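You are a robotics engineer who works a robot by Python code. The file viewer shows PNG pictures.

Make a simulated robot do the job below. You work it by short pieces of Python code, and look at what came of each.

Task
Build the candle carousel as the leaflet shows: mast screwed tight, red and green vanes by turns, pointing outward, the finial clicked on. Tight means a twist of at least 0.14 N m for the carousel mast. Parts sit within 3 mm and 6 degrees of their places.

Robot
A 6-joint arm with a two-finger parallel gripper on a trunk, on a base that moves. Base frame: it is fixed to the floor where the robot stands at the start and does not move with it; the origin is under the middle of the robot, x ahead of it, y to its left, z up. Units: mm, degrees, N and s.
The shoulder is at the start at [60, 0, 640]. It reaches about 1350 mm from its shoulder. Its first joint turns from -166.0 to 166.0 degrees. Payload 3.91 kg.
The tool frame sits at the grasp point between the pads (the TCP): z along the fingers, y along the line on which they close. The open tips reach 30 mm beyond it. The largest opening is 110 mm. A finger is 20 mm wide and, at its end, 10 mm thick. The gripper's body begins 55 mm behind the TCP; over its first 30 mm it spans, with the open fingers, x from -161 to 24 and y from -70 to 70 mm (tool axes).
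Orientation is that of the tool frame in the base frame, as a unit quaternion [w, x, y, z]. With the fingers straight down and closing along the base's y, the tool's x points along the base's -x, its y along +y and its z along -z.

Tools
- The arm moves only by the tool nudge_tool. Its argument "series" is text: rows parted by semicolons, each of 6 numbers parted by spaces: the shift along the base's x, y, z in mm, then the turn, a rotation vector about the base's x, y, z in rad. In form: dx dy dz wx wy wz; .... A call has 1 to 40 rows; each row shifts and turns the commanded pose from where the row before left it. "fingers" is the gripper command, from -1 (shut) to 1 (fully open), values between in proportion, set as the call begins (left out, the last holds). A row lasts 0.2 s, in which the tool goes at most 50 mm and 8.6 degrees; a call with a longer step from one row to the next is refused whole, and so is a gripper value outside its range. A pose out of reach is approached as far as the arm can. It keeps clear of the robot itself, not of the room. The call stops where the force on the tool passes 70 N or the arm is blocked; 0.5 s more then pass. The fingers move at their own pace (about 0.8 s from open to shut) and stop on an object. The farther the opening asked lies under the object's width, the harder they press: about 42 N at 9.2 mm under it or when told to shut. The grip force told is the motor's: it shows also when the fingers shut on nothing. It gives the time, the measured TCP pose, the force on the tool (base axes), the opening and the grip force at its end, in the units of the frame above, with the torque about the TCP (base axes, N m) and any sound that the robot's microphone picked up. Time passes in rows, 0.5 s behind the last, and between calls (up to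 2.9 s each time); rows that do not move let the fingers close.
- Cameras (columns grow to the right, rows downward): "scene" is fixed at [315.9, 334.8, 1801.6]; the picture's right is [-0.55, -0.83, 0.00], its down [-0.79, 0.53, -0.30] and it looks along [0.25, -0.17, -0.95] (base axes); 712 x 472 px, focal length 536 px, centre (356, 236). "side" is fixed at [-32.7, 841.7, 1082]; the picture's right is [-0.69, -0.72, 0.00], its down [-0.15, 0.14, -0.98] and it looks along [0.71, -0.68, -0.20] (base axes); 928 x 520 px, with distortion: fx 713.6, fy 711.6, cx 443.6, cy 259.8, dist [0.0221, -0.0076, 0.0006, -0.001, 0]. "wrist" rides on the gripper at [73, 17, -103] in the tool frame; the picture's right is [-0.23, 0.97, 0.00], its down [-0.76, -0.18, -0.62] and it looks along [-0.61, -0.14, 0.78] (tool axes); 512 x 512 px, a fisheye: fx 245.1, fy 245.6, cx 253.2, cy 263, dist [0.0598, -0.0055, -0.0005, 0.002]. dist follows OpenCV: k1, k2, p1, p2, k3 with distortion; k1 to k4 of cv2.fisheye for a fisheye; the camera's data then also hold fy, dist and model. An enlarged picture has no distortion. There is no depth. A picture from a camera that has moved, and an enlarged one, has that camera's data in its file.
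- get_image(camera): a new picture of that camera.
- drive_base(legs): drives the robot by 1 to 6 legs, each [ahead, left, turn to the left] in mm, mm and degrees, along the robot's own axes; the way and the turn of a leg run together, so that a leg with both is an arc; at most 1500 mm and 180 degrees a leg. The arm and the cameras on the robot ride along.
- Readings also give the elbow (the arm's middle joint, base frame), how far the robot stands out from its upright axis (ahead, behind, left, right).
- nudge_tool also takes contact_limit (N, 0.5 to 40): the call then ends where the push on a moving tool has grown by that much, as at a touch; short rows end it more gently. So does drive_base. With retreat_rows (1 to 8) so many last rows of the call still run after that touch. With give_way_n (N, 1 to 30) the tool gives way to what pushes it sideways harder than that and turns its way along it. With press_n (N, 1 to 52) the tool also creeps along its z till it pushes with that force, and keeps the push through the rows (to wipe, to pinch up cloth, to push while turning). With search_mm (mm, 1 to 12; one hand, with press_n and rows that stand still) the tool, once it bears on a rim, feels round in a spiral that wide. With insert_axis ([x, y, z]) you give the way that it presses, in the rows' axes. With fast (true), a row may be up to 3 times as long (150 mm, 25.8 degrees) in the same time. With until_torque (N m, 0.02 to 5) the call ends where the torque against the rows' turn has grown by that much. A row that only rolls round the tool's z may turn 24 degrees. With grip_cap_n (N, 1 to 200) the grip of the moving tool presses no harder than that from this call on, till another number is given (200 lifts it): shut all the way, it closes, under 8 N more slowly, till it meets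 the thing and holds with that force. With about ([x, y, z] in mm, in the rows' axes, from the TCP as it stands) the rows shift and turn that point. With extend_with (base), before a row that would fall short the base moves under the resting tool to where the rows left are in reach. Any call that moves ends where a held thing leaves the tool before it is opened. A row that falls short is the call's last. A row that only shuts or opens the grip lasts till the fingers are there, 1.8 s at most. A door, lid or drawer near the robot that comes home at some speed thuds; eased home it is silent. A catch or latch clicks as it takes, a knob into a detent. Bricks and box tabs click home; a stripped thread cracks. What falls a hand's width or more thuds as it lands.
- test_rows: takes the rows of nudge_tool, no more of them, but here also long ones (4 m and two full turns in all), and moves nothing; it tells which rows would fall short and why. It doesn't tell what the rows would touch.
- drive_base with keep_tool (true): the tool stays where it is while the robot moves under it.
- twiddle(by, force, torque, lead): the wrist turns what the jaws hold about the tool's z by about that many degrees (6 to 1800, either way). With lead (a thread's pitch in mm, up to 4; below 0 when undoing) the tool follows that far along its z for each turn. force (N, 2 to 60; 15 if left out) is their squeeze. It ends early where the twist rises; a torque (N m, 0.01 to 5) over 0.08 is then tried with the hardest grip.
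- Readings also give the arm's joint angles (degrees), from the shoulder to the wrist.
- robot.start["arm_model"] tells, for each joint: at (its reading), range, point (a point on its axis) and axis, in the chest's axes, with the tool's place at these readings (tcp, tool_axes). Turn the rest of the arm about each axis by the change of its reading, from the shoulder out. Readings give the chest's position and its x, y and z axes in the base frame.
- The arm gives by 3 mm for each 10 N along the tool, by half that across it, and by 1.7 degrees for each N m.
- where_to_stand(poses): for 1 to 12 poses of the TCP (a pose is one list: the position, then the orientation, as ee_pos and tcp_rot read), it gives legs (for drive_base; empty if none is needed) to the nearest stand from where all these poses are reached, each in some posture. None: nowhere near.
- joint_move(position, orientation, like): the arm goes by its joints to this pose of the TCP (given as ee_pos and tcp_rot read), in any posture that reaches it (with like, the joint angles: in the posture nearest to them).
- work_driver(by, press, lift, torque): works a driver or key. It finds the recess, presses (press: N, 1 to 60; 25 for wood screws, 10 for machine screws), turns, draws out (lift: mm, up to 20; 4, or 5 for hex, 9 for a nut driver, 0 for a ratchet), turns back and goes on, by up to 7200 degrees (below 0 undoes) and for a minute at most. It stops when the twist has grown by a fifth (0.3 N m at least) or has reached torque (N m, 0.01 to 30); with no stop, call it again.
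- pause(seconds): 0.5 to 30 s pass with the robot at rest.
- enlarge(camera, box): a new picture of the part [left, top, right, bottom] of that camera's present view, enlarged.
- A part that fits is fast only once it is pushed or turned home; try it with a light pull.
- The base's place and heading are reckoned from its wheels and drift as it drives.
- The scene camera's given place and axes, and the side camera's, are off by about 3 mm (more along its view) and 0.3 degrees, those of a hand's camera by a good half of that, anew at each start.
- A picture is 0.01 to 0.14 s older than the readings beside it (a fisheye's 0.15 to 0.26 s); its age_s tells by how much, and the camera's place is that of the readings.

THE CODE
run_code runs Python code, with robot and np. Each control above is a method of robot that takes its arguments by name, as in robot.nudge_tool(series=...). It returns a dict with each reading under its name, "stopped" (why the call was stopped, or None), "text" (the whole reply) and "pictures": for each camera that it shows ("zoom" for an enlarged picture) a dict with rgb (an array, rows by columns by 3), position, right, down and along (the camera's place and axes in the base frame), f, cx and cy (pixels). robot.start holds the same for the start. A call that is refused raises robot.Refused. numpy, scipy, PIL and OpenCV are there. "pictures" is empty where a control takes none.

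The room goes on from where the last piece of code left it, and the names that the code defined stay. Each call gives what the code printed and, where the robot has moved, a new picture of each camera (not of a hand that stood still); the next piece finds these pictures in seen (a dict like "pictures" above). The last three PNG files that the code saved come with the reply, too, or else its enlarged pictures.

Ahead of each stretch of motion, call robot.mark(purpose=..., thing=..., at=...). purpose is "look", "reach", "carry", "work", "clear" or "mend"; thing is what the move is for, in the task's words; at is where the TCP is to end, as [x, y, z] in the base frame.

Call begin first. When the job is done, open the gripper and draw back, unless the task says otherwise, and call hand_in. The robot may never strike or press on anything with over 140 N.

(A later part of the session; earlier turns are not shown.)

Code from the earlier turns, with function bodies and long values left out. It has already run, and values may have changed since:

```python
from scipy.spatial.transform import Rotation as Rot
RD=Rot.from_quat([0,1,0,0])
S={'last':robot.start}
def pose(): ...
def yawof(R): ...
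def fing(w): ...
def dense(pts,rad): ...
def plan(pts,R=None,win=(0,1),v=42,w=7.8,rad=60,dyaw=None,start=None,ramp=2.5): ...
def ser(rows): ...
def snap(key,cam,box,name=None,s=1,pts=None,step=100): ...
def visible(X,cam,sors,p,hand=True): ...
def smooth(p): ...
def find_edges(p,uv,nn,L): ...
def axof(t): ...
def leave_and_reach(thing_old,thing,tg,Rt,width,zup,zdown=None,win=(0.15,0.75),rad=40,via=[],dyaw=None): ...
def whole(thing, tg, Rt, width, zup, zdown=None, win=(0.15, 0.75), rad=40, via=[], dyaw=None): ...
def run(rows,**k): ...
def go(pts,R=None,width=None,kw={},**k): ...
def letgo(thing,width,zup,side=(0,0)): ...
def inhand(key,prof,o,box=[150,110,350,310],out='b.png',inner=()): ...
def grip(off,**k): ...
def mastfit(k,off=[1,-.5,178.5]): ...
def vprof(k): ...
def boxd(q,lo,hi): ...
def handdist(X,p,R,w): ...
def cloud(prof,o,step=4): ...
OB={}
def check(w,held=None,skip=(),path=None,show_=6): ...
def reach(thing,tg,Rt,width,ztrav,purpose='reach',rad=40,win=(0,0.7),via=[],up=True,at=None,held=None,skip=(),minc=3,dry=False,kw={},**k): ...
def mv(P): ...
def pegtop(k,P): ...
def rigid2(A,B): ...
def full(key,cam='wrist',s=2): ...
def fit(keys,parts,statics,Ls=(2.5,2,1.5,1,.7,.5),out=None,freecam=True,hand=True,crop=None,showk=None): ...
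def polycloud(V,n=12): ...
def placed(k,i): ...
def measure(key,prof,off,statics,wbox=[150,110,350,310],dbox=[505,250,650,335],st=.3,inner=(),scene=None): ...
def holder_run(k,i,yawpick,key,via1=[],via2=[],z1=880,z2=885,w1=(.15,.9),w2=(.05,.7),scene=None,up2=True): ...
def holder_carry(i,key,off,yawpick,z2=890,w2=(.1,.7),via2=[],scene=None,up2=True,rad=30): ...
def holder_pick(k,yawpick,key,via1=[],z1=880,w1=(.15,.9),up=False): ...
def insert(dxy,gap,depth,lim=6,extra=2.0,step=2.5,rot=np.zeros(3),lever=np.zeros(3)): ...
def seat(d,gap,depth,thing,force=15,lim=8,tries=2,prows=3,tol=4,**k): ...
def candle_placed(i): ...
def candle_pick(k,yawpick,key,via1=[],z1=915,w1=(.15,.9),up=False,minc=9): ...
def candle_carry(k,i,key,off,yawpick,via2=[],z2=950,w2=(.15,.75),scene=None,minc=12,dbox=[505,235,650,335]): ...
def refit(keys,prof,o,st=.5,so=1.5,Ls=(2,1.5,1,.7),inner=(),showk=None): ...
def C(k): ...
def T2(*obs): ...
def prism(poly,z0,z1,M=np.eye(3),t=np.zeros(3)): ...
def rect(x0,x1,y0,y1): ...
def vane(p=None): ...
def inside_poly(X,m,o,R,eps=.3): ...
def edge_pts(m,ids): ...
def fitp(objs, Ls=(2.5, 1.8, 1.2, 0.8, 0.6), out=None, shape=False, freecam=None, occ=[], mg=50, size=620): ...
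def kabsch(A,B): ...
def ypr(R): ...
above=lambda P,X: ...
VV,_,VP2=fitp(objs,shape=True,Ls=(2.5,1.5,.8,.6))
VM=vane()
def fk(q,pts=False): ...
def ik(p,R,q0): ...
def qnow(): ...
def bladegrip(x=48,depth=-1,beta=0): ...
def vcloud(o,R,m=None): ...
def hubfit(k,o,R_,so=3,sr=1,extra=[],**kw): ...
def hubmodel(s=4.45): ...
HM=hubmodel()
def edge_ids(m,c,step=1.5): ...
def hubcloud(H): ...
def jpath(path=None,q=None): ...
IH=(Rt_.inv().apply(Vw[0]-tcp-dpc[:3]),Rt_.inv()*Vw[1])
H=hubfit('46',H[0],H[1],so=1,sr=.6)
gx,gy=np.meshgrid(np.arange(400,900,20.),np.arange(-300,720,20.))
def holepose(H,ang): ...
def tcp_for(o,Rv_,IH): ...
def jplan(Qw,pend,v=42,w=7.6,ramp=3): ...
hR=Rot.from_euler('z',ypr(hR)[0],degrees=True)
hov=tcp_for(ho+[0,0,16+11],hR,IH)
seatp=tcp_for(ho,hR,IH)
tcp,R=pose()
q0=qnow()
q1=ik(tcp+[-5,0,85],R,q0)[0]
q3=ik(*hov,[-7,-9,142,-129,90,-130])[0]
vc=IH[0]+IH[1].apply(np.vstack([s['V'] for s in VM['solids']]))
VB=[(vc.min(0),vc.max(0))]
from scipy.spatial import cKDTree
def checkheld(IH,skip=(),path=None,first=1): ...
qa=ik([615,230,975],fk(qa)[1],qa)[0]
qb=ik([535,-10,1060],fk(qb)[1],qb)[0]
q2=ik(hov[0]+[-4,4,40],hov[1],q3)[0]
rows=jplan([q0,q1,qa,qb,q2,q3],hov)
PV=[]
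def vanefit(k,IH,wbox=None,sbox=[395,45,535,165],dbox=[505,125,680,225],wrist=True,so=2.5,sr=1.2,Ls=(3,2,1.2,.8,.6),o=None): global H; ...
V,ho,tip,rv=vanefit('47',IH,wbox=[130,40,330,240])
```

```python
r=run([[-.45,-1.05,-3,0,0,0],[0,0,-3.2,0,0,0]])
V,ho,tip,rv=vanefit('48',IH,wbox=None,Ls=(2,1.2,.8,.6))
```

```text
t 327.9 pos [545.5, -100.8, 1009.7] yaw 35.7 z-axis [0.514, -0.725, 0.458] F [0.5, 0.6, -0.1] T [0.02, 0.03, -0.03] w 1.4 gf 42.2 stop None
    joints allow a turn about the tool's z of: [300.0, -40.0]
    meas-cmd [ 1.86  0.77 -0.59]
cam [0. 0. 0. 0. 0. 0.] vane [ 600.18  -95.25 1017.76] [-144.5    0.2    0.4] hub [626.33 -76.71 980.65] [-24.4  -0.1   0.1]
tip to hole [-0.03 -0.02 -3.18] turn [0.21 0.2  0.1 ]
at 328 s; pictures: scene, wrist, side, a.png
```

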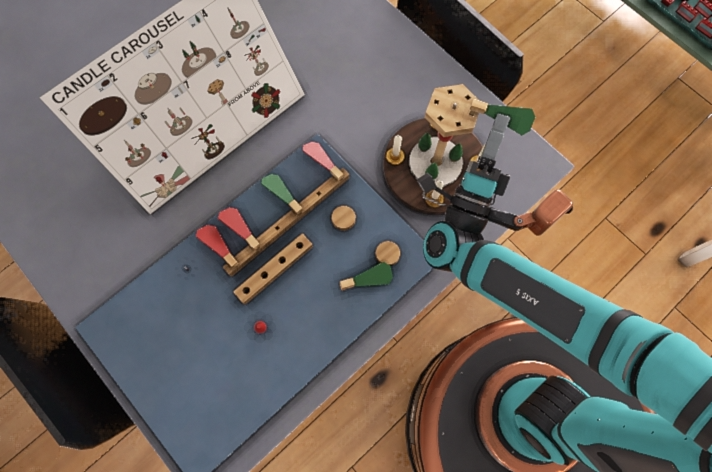

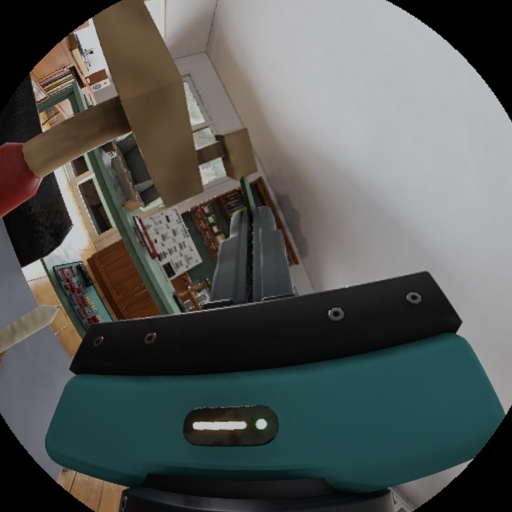

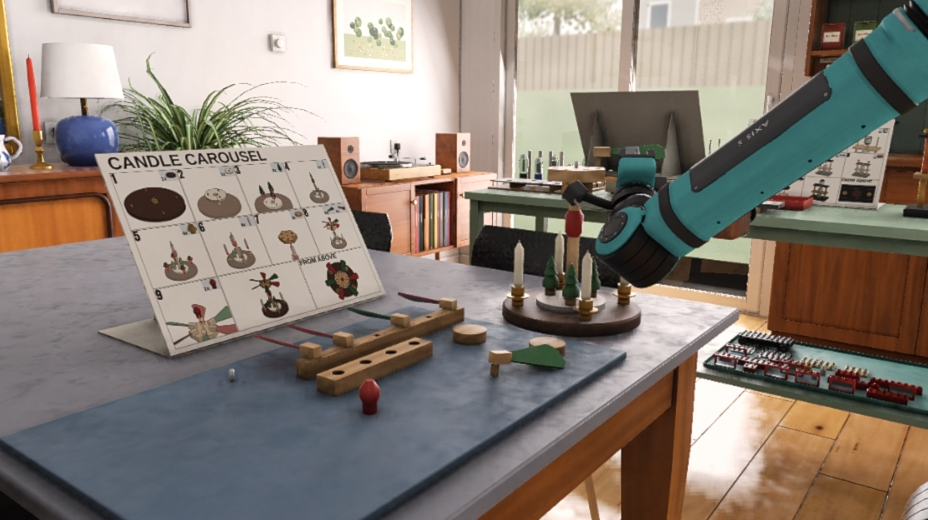

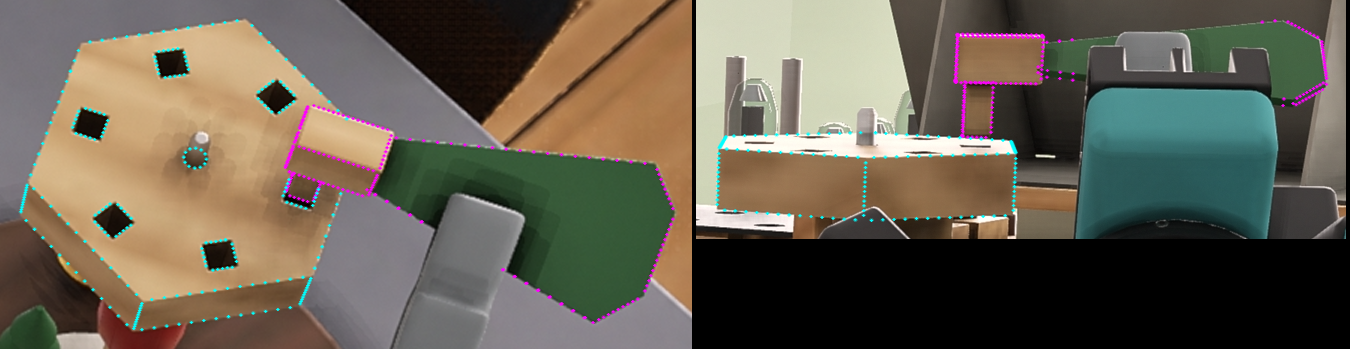

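```python
r=run([[0,0,-2.55,0,0,0]]*8,contact_limit=4)
V,ho,tip,rv=vanefit('49',IH,wbox=None,Ls=(2,1.2,.8,.6));print('seat gap',V[0]-ho)
```

```text
t 329.6 pos [543.8, -102.1, 999.5] yaw 35.7 z-axis [0.516, -0.724, 0.458] F [3.1, 1.9, -0.3] T [-0.01, 0.08, 0.03] w 1.4 gf 41.9 stop stopped in row 6: the force on the tool changed by as much as was asked; the commanded pose now lies on the row's line, as far along as the tool got
    joints allow a turn about the tool's z of: [300.0, -40.0] | stopped in row 6: the force on the tool changed by as much as was asked; the commanded pose now lies on the row's line, as far along as the tool got
cam [0. 0. 0. 0. 0. 0.] vane [ 599.42  -95.08 1007.38] [-144.4    0.2    0.6] hub [625.86 -77.   980.88] [-25.6  -0.2  -0.2]
tip to hole [-0.13  0.16  7.53] turn [ 0.12  0.45 -1.23]
seat gap [-0.01 -0.07  8.47]
at 330 s; pictures: scene, wrist, side, a.png
```

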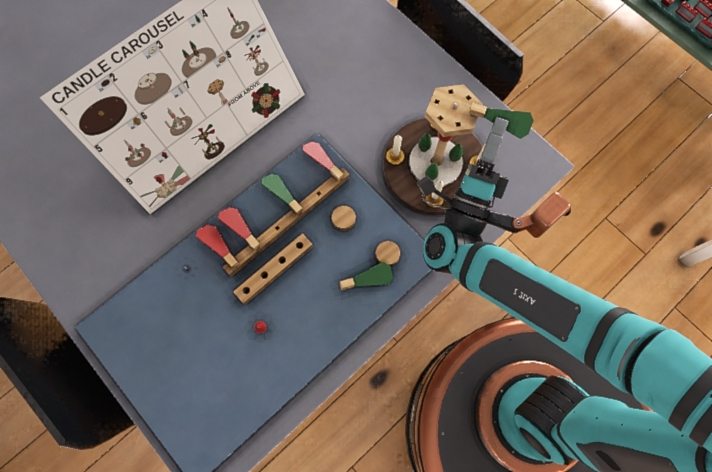

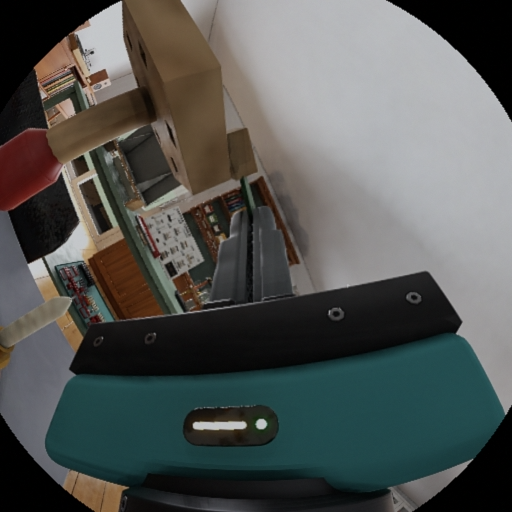

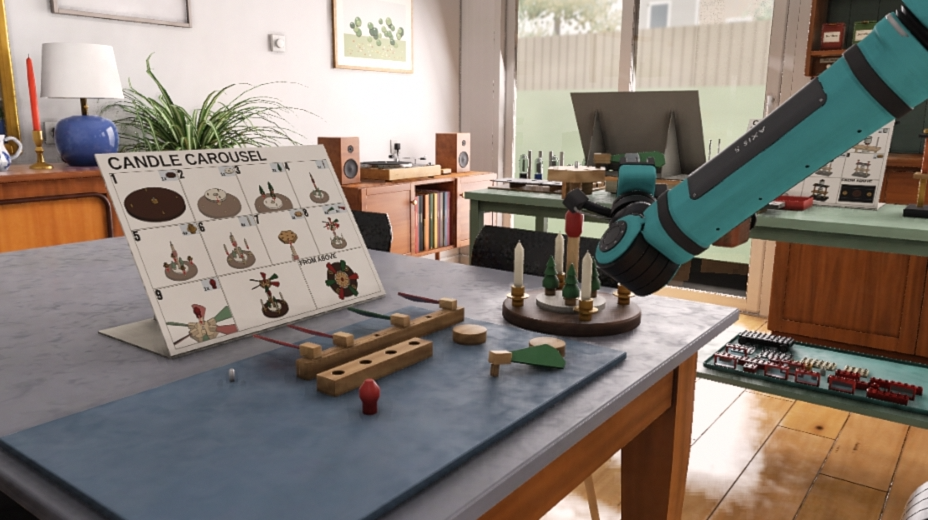

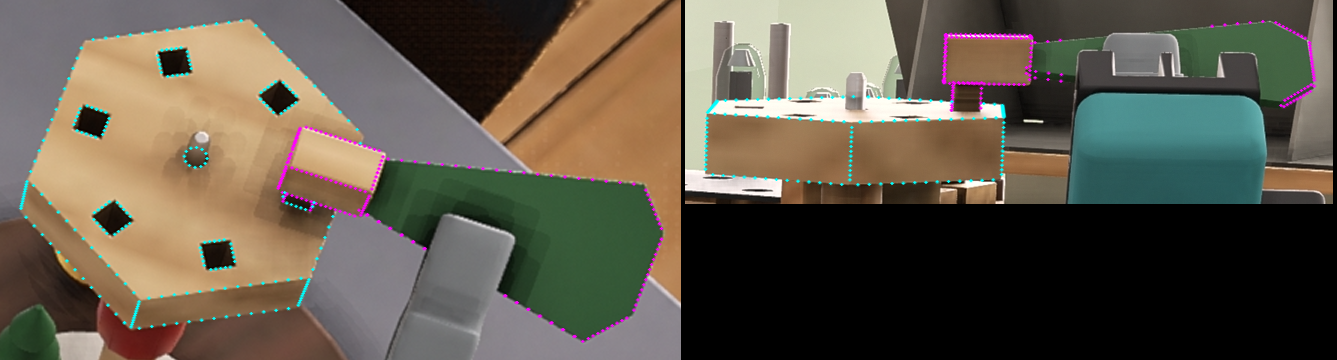

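```python
r=run([[.7,.3,-1,0,0,0]]+[[0.05,0,-2.1,0,0,0]]*4,contact_limit=6)
V,ho,tip,rv=vanefit('50',IH,wbox=None,Ls=(2,1.2,.8,.6));print('seat gap',V[0]-ho)
```

```text
t 331.0 pos [543.6, -101.1, 990.9] yaw 36.7 z-axis [0.514, -0.723, 0.462] F [0.6, 0.6, 2.9] T [-0.02, -0.25, -0.02] w 1.4 gf 42.2 stop None
    joints allow a turn about the tool's z of: [300.0, -40.0]
    meas-cmd [-0.63  0.98  0.71]
cam [0. 0. 0. 0. 0. 0.] vane [599.7  -95.54 998.72] [-144.4    0.5    0.7] hub [625.95 -76.75 980.75] [-24.6  -0.4   0.5]
tip to hole [-0.21  0.24 15.7 ] turn [ 0.5   0.2  -0.19]
seat gap [-0.   -0.16  0.3 ]
at 331 s; pictures: scene, wrist, side, a.png
```

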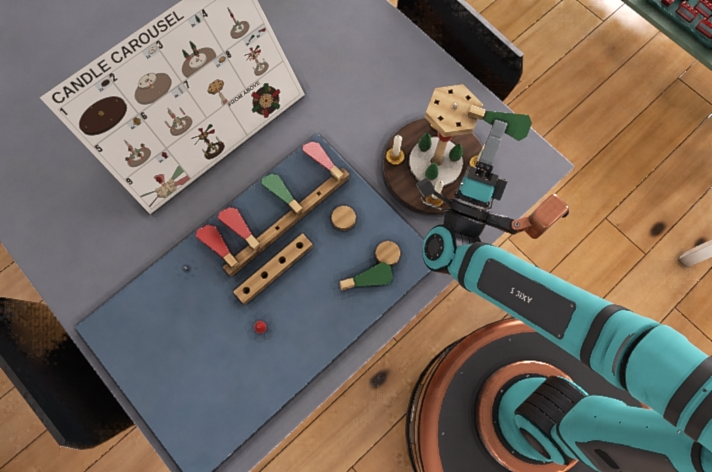

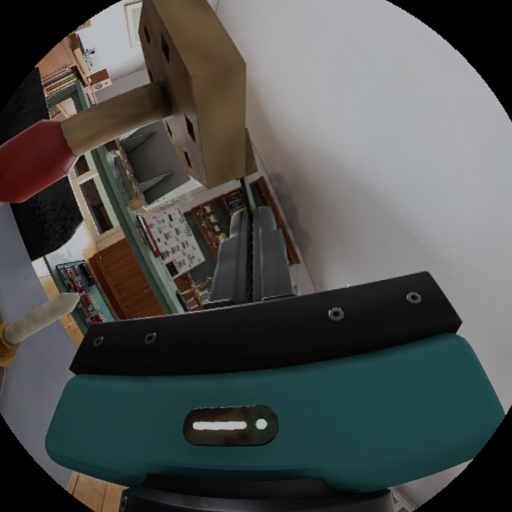

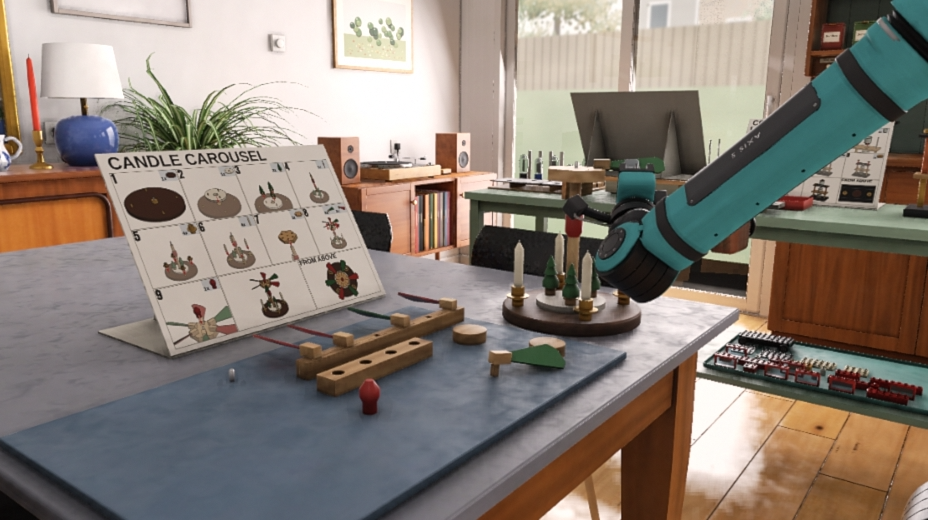

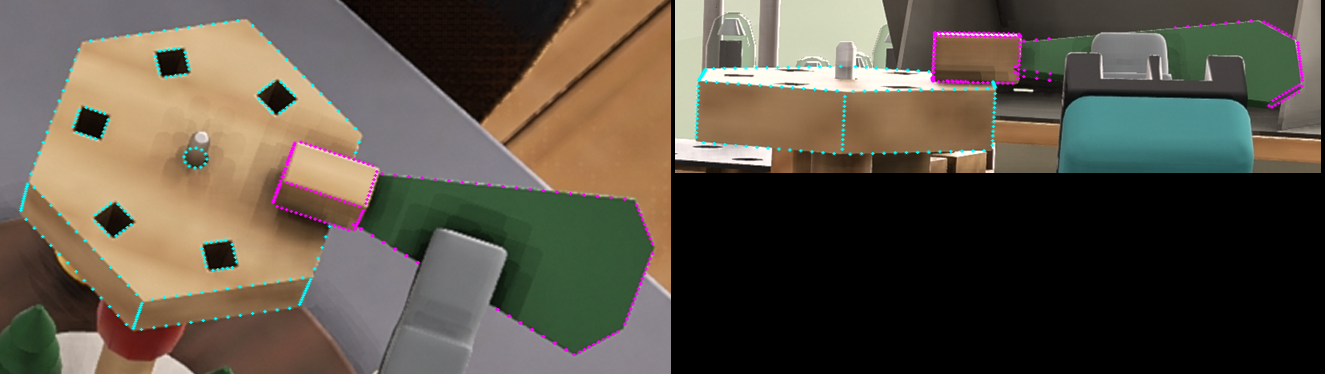

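```python
tcp,R=pose();zt=R.apply([0,0,1])
OB['P0']=vcloud(V[0],V[1]*Rot.from_euler('y',2,degrees=True))
back=tcp-42*zt+[0,0,3]
rows=plan([back],R,start=(tcp,R),ramp=2);check(22,None,())
robot.mark(purpose='clear',thing='green vane',at=back.tolist())
r=run([np.r_[tcp-S['cmd'],0,0,0]*[0,0,1,0,0,0],np.zeros(6)]+list(rows),fingers=fing(22))
PV=[V]
def vgrip(Vn):
    o,R=Vn;return o+R.apply([5.5,0,32.3]),R*RD
tcp,R=pose();g=vgrip(VV[5]);q0=qnow()
q3=ik(*g,[-10,15,95,0,70,0])[0];q2=ik(g[0]+[0,0,75],g[1],q3)[0]
qa=q0+.25*(q2-q0);qa=ik([545,10,1000],fk(qa)[1],qa)[0]
qb=q0+.6*(q2-q0);qb=ik([630,100,970],fk(qb)[1],qb)[0];print(q0,qa,qb,q2,q3)
rows=jplan([q0,qa,qb,q2,q3],(g[0]-[0,0,.7],g[1]))
check(26,None,('r2',),show_=8);print(np.c_[S['plan'][0],S['plan'][1].apply([0,0,1])][::2].round(1));print(robot.test_rows(series=ser(rows))['text'])
```

```text
clearance: P0/finger 7@0, hub/finger 28@0, C3/body 32@0, hub/carriage 48@0, table/wrist 52@1, C3/flange 52@0 rows 2
t 332.5 pos [522.8, -70.8, 973.9] yaw 36.2 z-axis [0.516, -0.726, 0.455] F [-0.1, 0.5, 0.0] T [0.01, 0.0, -0.01] w 22.3 gf 0.1 stop None
    joints allow a turn about the tool's z of: [300.0, -40.0]
    meas-cmd [ 0.13  0.91 -0.61]
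[ -12.4  -10.3  144.6 -124.6   94.  -131. ] [ -25.76   -5.43  126.54  -85.87  100.88 -104.18] [-24.18   5.27 103.05 -44.09  98.08 -50.13] [-9.7   8.69 98.35  0.74 74.89  1.34] [ -9.7   10.67 103.97   0.77  67.29   1.22]
clearance: rack/finger 2@30, hub/finger 12@4, table/finger 24@30, P0/finger 24@1, C3/body 25@2, puck/housing 35@10, v2/housing 38@10, mast/finger 49@5 rows 31
[[522.7 -71.3 974.5   0.5  -0.7   0.5]
 [526.9 -67.5 979.6   0.5  -0.8   0.4]
 [536.4 -51.9 990.1   0.4  -0.9   0.3]
 [543.6 -25.7 996.3   0.3  -0.9   0.2]
 [550.5   3.5 996.9   0.2  -1.    0. ]
 [564.3  20.9 991.9   0.2  -1.   -0.1]
 [581.4  35.8 984.9   0.1  -1.   -0.3]
 [598.8  55.3 978.    0.   -0.9  -0.4]
 [616.7  79.1 972.   -0.   -0.8  -0.5]
 [632.6  95.8 959.4  -0.1  -0.7  -0.7]
 [645.4  99.8 939.3  -0.1  -0.6  -0.8]
 [658.5 102.5 921.6  -0.1  -0.5  -0.9]
 [673.4 106.5 909.1  -0.1  -0.3  -0.9]
 [690.6 110.5 901.6  -0.1  -0.2  -1. ]
 [710.6 113.4 884.9  -0.   -0.   -1. ]
 [715.8 113.7 831.   -0.    0.   -1. ]]
every row is in reach
at 333 s; pictures: scene, wrist, side
```

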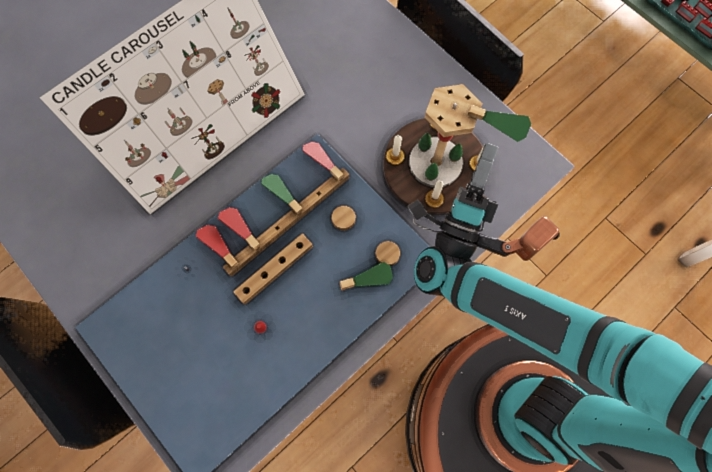

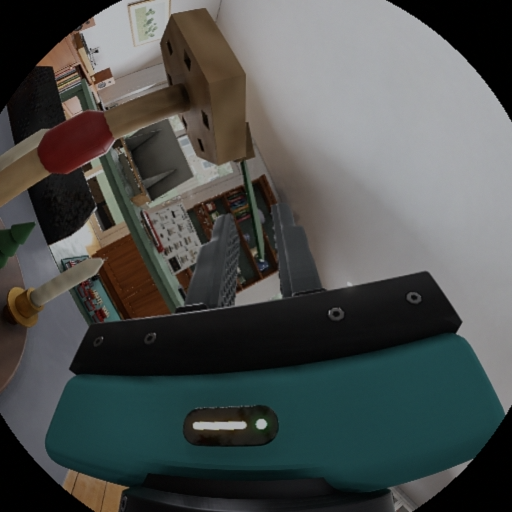

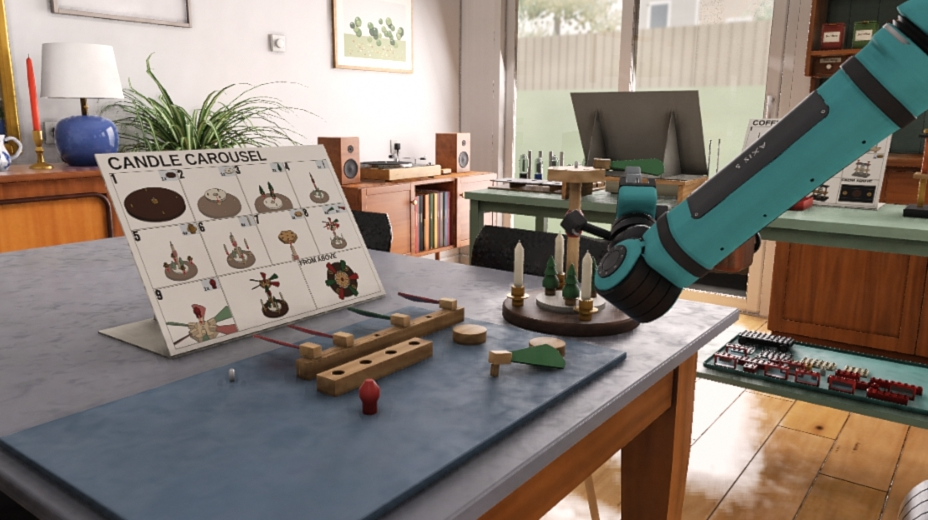

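```python
def vgrip(Vn):
    o,R=Vn;return o+R.apply([5.5,0,33.3]),R*RD
g=vgrip(VV[5])
qa=q0+.25*(q2-q0);qa=ik([522,28,1008],fk(qa)[1],qa)[0]
qb=q0+.6*(q2-q0);qb=ik([625,112,980],fk(qb)[1],qb)[0]
rows=jplan([q0,qa,qb,q2,q3],(g[0]-[0,0,.7],g[1]))
assert check(26,None,('r2','rack'),show_=6)>18
robot.mark(purpose='reach',thing='red vane',at=g[0].tolist())
r=run(rows,fingers=fing(27))
above=lambda P,X:(P[:,2]>-.1)|(P[:,0]>15)
def vane_at(k,Vn,mask=above,box=[160,120,340,300]):
    snap('w'+k,'wrist',box,None,2)
    (Vw,),dpc,_=fitp([dict(m=VM,o=Vn[0],R=Vn[1],keys=['w'+k],so=0,sr=0,mask=mask)],freecam=(1.5,.3),out='b.png',Ls=(3.5,2.5,1.5,.8),size=500)
    tcp,R=pose();Rt_=Rot.from_rotvec(np.radians(dpc[3:]))*R
    IH=(Rt_.inv().apply(Vn[0]-tcp-dpc[:3]),Rt_.inv()*Vn[1]);print(dpc,'in tool',IH[0],np.degrees((IH[1]*RD).as_rotvec()));return IH
IH=vane_at('51',VV[5])
snap('s51','scene',[395,45,545,175],None,1.5);snap('d51','side',[505,125,680,225],None,1)
(V,H),_,_=fitp([dict(m=VM,o=PV[0][0],R=PV[0][1]*Rot.from_euler('y',2,degrees=True),keys=['s51','d51'],so=1,sr=2,mask=above),dict(m=HM,o=H[0],R=H[1],keys=['s51','d51'],so=.7,sr=np.array([.7,.7,2]))],out='a.png',Ls=(3.5,2.5,1.5,.8,.6),size=700,mg=20)
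PV=[V];print(V[0],ypr(V[1]),H[0],ypr(H[1]),V[0]-holepose(H,ypr(V[1])[0])[0])
```

```text
clearance: hub/finger 19@3, P0/finger 25@0, table/finger 25@30, C3/body 28@2, puck/housing 44@10, v2/housing 45@10 rows 31
t 339.1 pos [715.6, 114.1, 825.1] yaw 8.1 z-axis [-0.04, 0.005, -0.999] F [0.7, 0.5, -0.4] T [-0.02, -0.03, 0.01] w 27.7 gf 0.0 stop None
    joints allow a turn about the tool's z of: [170.0, -170.0]
    meas-cmd [0.13 0.45 0.18]
[ 1.98  1.21  2.72  0.1  -0.02  0.03] in tool [ 7.52 -1.35 35.61] [-0.02 -0.39  0.02]
[600.07 -95.44 999.45] [-144.6    2.8    1.5] [626.25 -76.61 980.67] [-24.4  -0.2   0.2] [-0.09 -0.18  0.91]
at 339 s; pictures: scene, wrist, side, b.png, a.png
```

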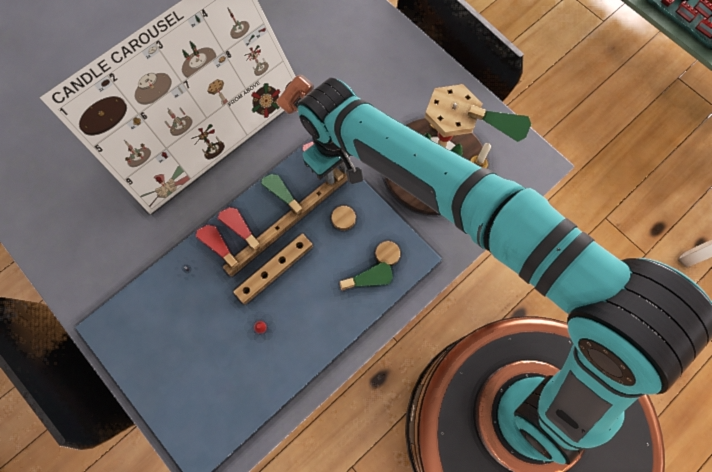

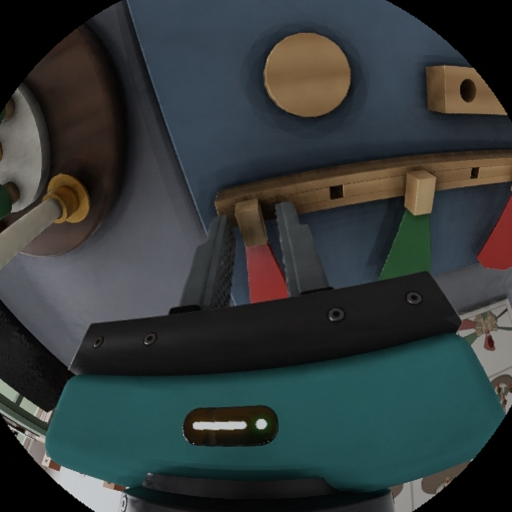

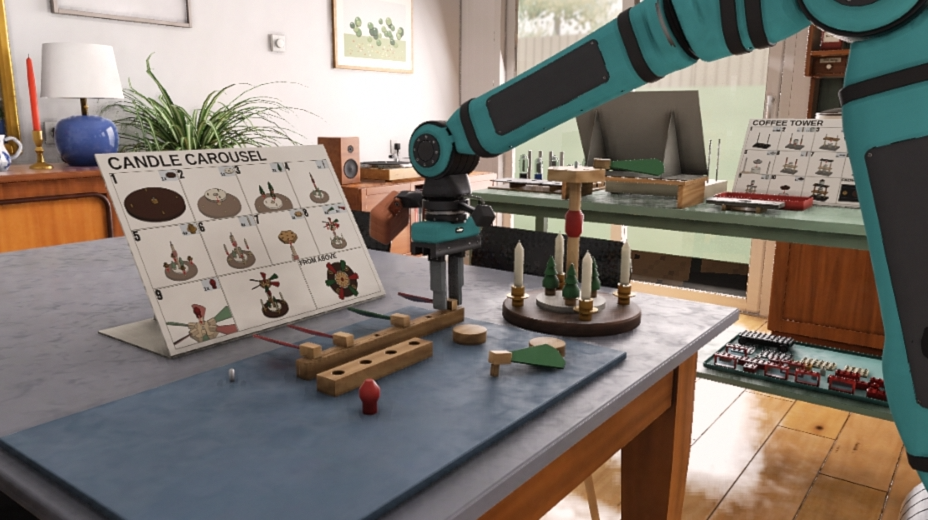

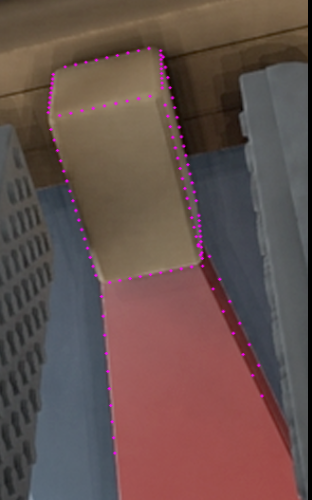

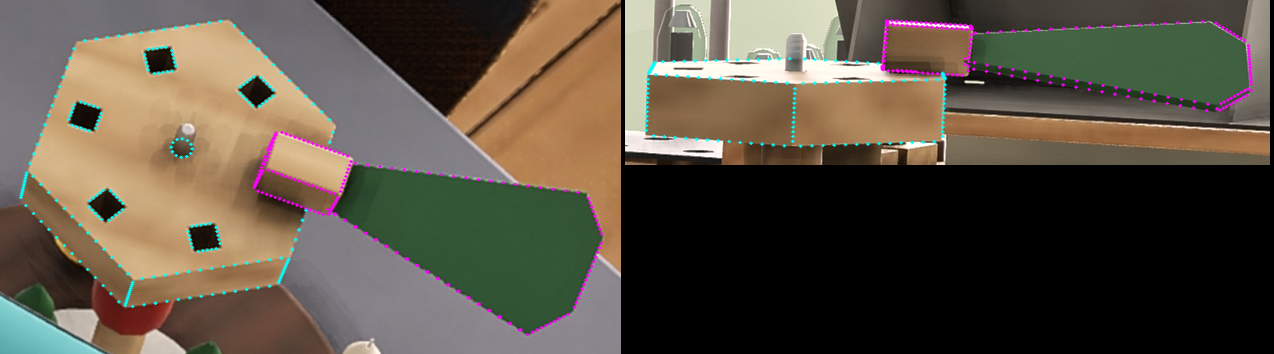

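```python
OB['P0']=vcloud(*PV[0])
def vane_carry(name,thing,IH,ang,key,via=[],win=(.15,.8),wbox=[150,110,350,310],lift=None,sbox=[385,35,535,175],dbox=[485,115,680,225],ztrav=1090):
    tcp,R=pose();d=IH[0]-[5.5,0,33.3]
    if np.abs(d).max()>1.2: r=run([np.r_[R.apply(d),0,0,0]]);IH=(IH[0]-d,IH[1])
    r=run([np.zeros(6)],fingers=-1);assert 11<r['width']<16
    IH=(IH[0]*[1,0,1],Rot.from_rotvec((IH[1]*RD).as_rotvec()*[0,1,0])*RD);del OB[name]
    ho,hR=holepose(H,ang);yw=ypr(hR)[0];hR=Rot.from_euler('z',yw,degrees=True);hov=tcp_for(ho+[0,0,16+6],hR,IH);sp=tcp_for(ho,hR,IH)
    c=S['cmd'];tcp,R=pose();up=c-R.apply([0,0,1])*(lift or 200)
    dy=yw-yawof(R);dy=(dy+180)%360-180
    rows=plan([up]+via+[np.r_[hov[0][:2],ztrav],hov[0]-[0,0,.5]],hov[1],start=(c.copy(),R),rad=45,win=win,dyaw=dy)
    m1=check(14,None,('rack','table','mat'));m2=checkheld(IH,('rack','table','mat'),first=2);assert m1>12 and m2>4
    robot.mark(purpose='carry',thing=thing,at=sp[0].tolist());r=run(rows)
    return (IH,)+vanefit(key,IH,wbox=wbox,sbox=sbox,dbox=dbox)
IH,V,ho,tip,rv=vane_carry('r2','red vane',IH,-84.4,'52',via=[[690,20,1090]],lift=210,win=(.25,.85))
```

```text
t 339.7 pos [712.6, 111.4, 822.5] yaw 8.2 z-axis [-0.041, 0.007, -0.999] F [-0.5, -0.3, 0.3] T [0.02, -0.02, -0.04] w 27.7 gf 0.1 stop None
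    joints allow a turn about the tool's z of: [170.0, -170.0]
    meas-cmd [-1.02 -0.81 -0.18]
t 340.6 pos [712.8, 111.3, 822.3] yaw 8.1 z-axis [-0.039, 0.009, -0.999] F [-0.9, 1.6, 0.6] T [0.04, 0.0, 0.02] w 12.8 gf 42.0 stop None
    mean force: [-0.64, 0.74, 0.26] | joints allow a turn about the tool's z of: [170.0, -170.0]
    meas-cmd [-0.41 -0.59 -0.38]
clearance: P0/finger 13@18, hub/finger 25@18, mast/finger 30@18, C0/body 52@0, H0/body 81@0, P0/carriage 82@18 rows 19
held: hub 5@18, P0 15@18, mast 25@17, gr 87@2, H0 100@2, C0 107@2
t 345.6 pos [629.4, -113.1, 1054.1] yaw -84.2 z-axis [-0.007, 0.004, -1.0] F [0.1, -0.5, 0.3] T [0.0, -0.02, -0.02] w 12.8 gf 42.2 stop None
    joints allow a turn about the tool's z of: [100.0, -240.0]
    meas-cmd [-0.46  1.07  0.68]
cam [ 0.14 -1.68  0.15 -0.06 -0.09 -0.1 ] vane [ 627.12 -107.07 1023.94] [-83.8  -0.1   0.3] hub [626.24 -76.67 980.68] [-24.6  -0.2   0.1]
tip to hole [ 2.   -1.43 -9.27] turn [ 0.17  0.06 -0.8 ]
at 346 s; pictures: scene, wrist, side, a.png
```

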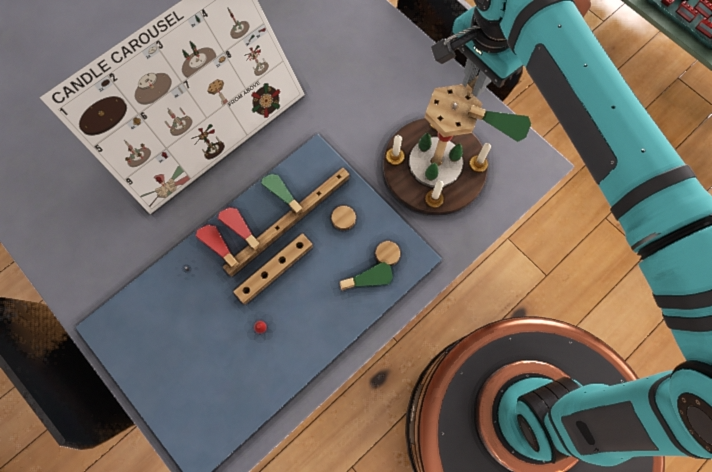

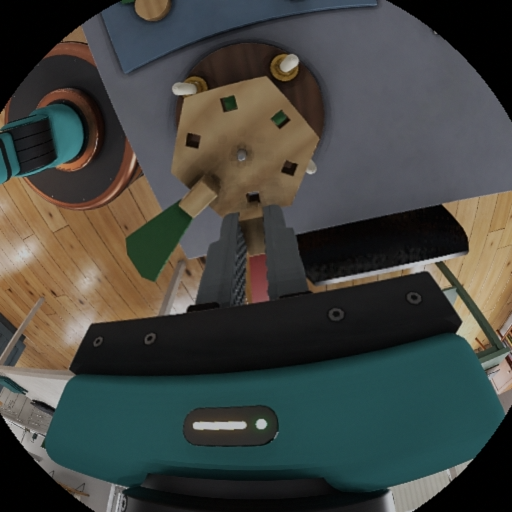

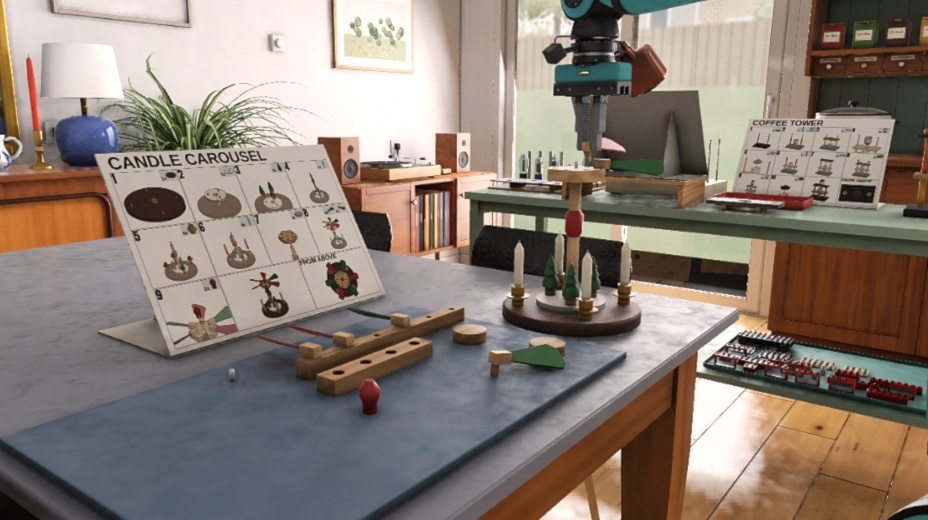

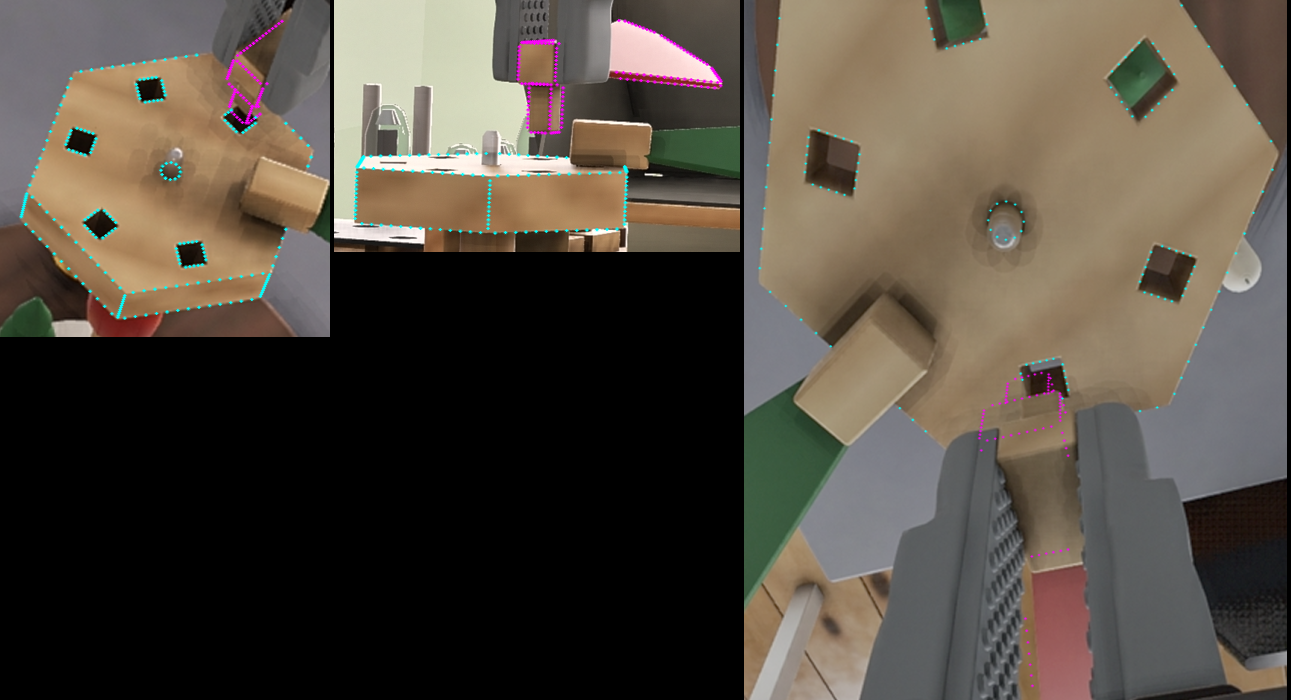

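```python
import inspect
V,ho,tip,rv=vanefit('52',IH,wbox=[150,110,350,310],o=np.array([629.0,-109.5,1023.5]),so=1.5,Ls=(2,1.2,.8,.6))
print(V,ho,tip,rv)
```

```text
cam [ 0.14 -1.15 -0.38 -0.13 -0.06  0.02] vane [ 629.04 -109.98 1023.7 ] [-84.1  -0.    0.5] hub [626.13 -76.3  980.67] [-24.4  -0.2   0.1]
tip to hole [ 0.02  1.8  -9.05] turn [ 0.01  0.33 -0.26]
(array([ 629.04, -109.98, 1023.7 ]), Rotation.from_matrix(array([[ 0.1 ,  0.99, -0.01],
                            [-0.99,  0.1 , -0.  ],
                            [ 0.  ,  0.01,  1.  ]]))) [ 629.21 -108.16  998.65] [ 629.19 -109.96 1007.7 ] [ 0.    0.01 -0.  ]
at 346 s; pictures: a.png
```

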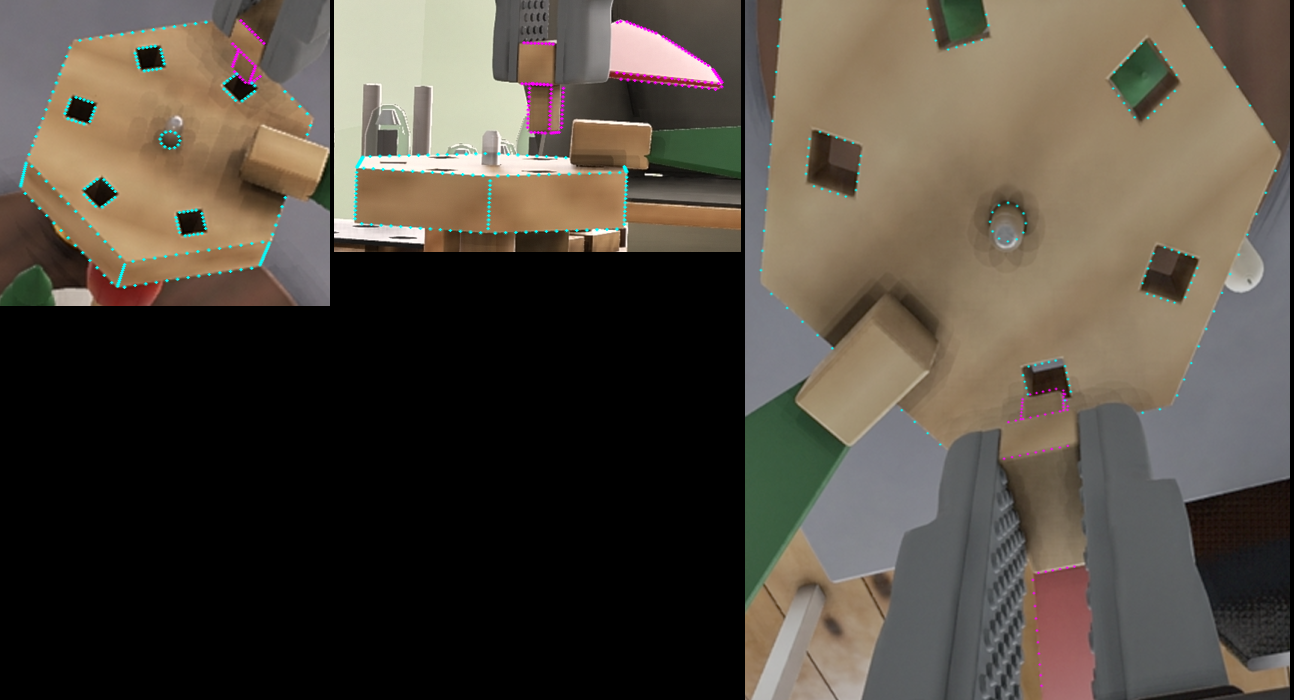

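```python
robot.mark(purpose='carry',thing='red vane',at=(pose()[0]+[0,1.8,-25]).tolist())
ok=seat(ho-tip,9.05,16,'red vane',force=12,lim=5,rot=np.array([0,0,rv[2]]))
print(ok,pose()[0])
snap('s53','scene',[385,35,535,175],None,1.5);snap('d53','side',[485,125,705,235],'b.png',1);snap('w53','wrist',[150,110,350,310],'c.png',2)
```

```text
t 347.6 pos [630.5, -112.6, 1043.5] yaw -84.2 z-axis [-0.007, 0.004, -1.0] F [-0.3, -0.8, 0.0] T [-0.03, 0.04, 0.02] w 12.8 gf 42.1 stop stopped in row 8: the force on the tool changed by as much as was asked; the commanded pose now lies on the row's line, as far along as the tool got
    joints allow a turn about the tool's z of: [90.0, -240.0] | stopped in row 8: the force on the tool changed by as much as was asked; the commanded pose now lies on the row's line, as far along as the tool got
sank 10.599999999999909 of 25.05
False [ 630.5 -112.6 1043.5]
at 348 s; pictures: scene, wrist, side, b.png, c.png
```

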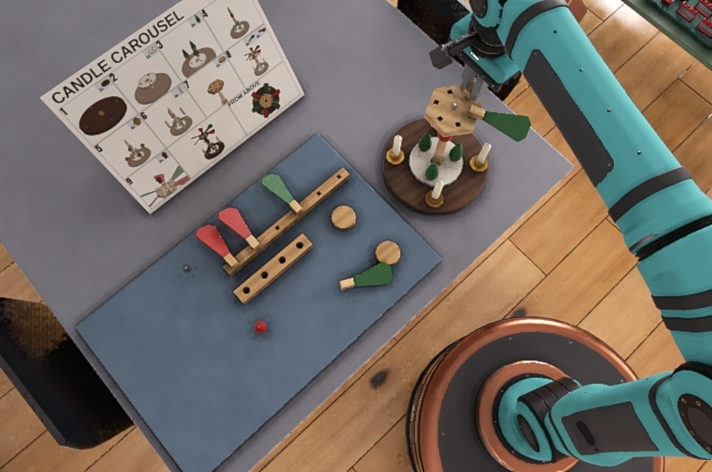

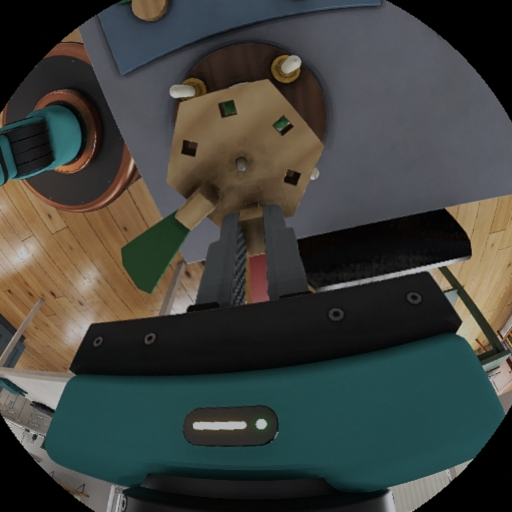

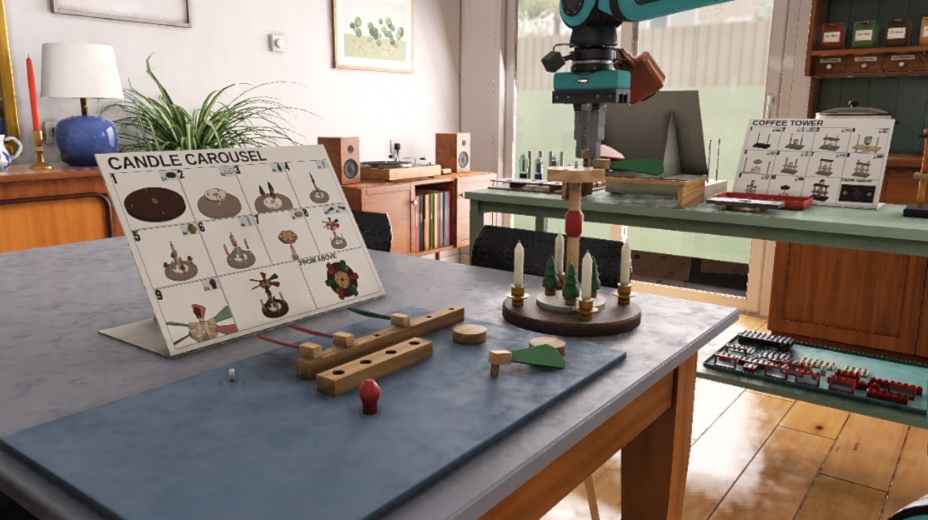

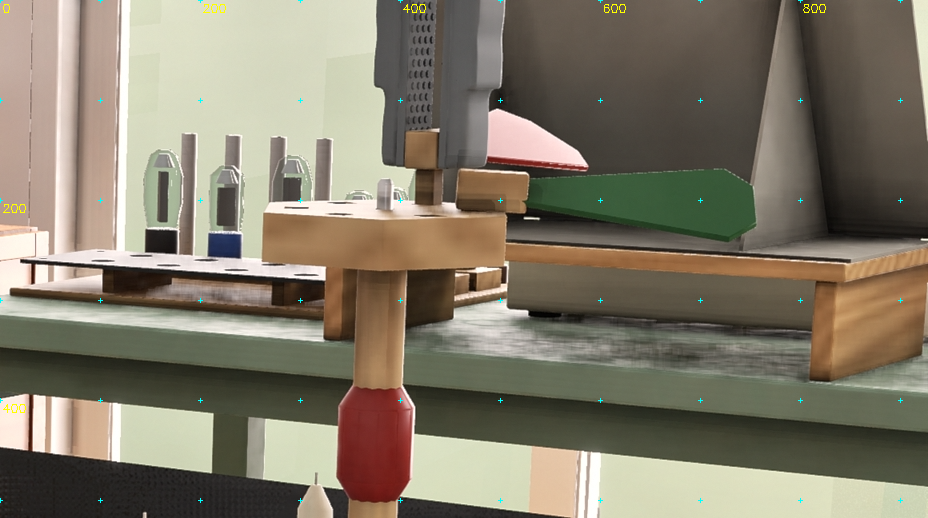

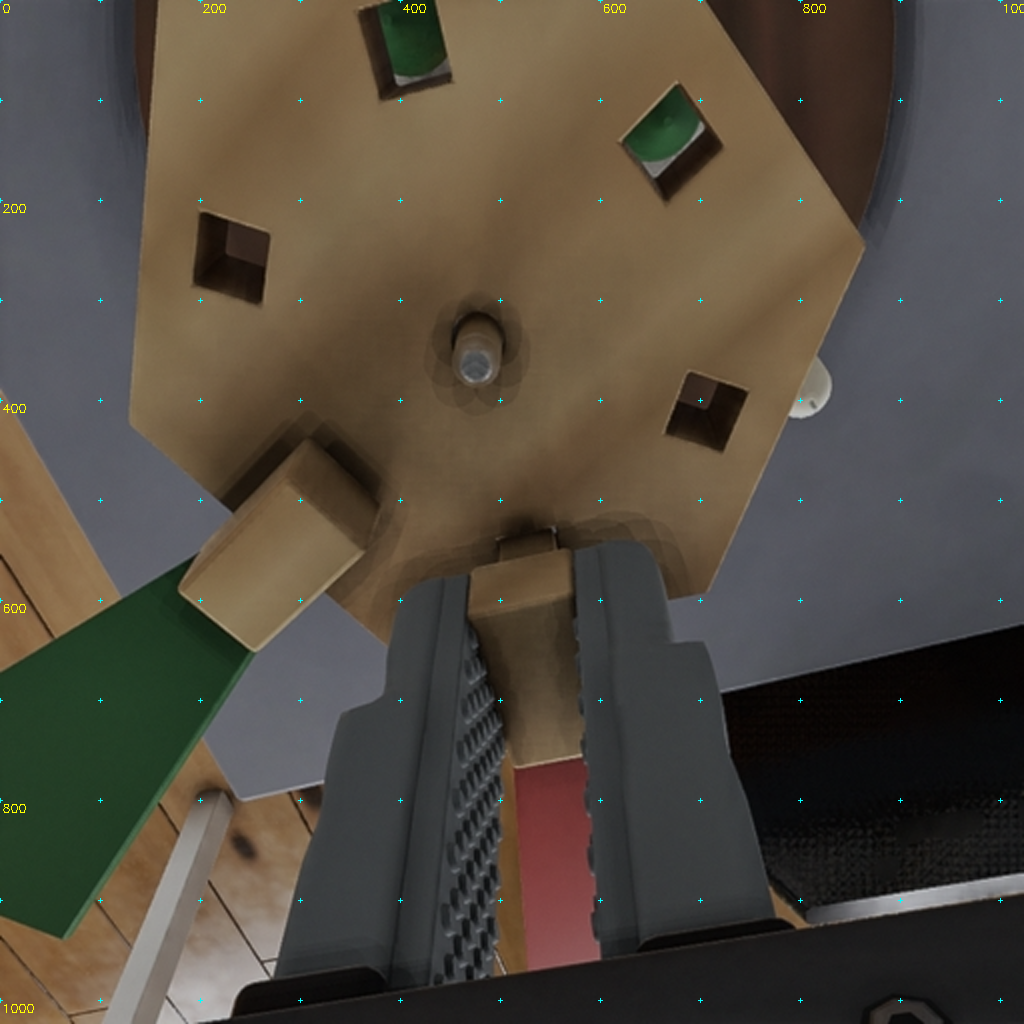

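```python
V,ho,tip,rv=vanefit('53',IH,wbox=[150,110,350,310],o=np.array([629.1,-108.4,1014]),so=1.5,Ls=(2,1.2,.8,.6))
print(S['cmd'],pose()[0])
snap('wz','wrist',[232,195,272,235],'b.png',2);snap('dz','side',[572,150,602,180],'c.png',1)
```

```text
cam [-1.05  0.04 -0.43 -0.1  -0.15  0.01] vane [ 629.07 -107.63 1012.12] [-84.3   0.1   0.6] hub [626.06 -75.94 980.7 ] [-24.4  -0.2   0.1]
tip to hole [-0.14 -0.2   2.59] turn [-0.13  0.43 -0.14]
[ 630.5 -112.6 1043.5] [ 630.5 -112.6 1043.5]
at 348 s; pictures: a.png, b.png, c.png
```

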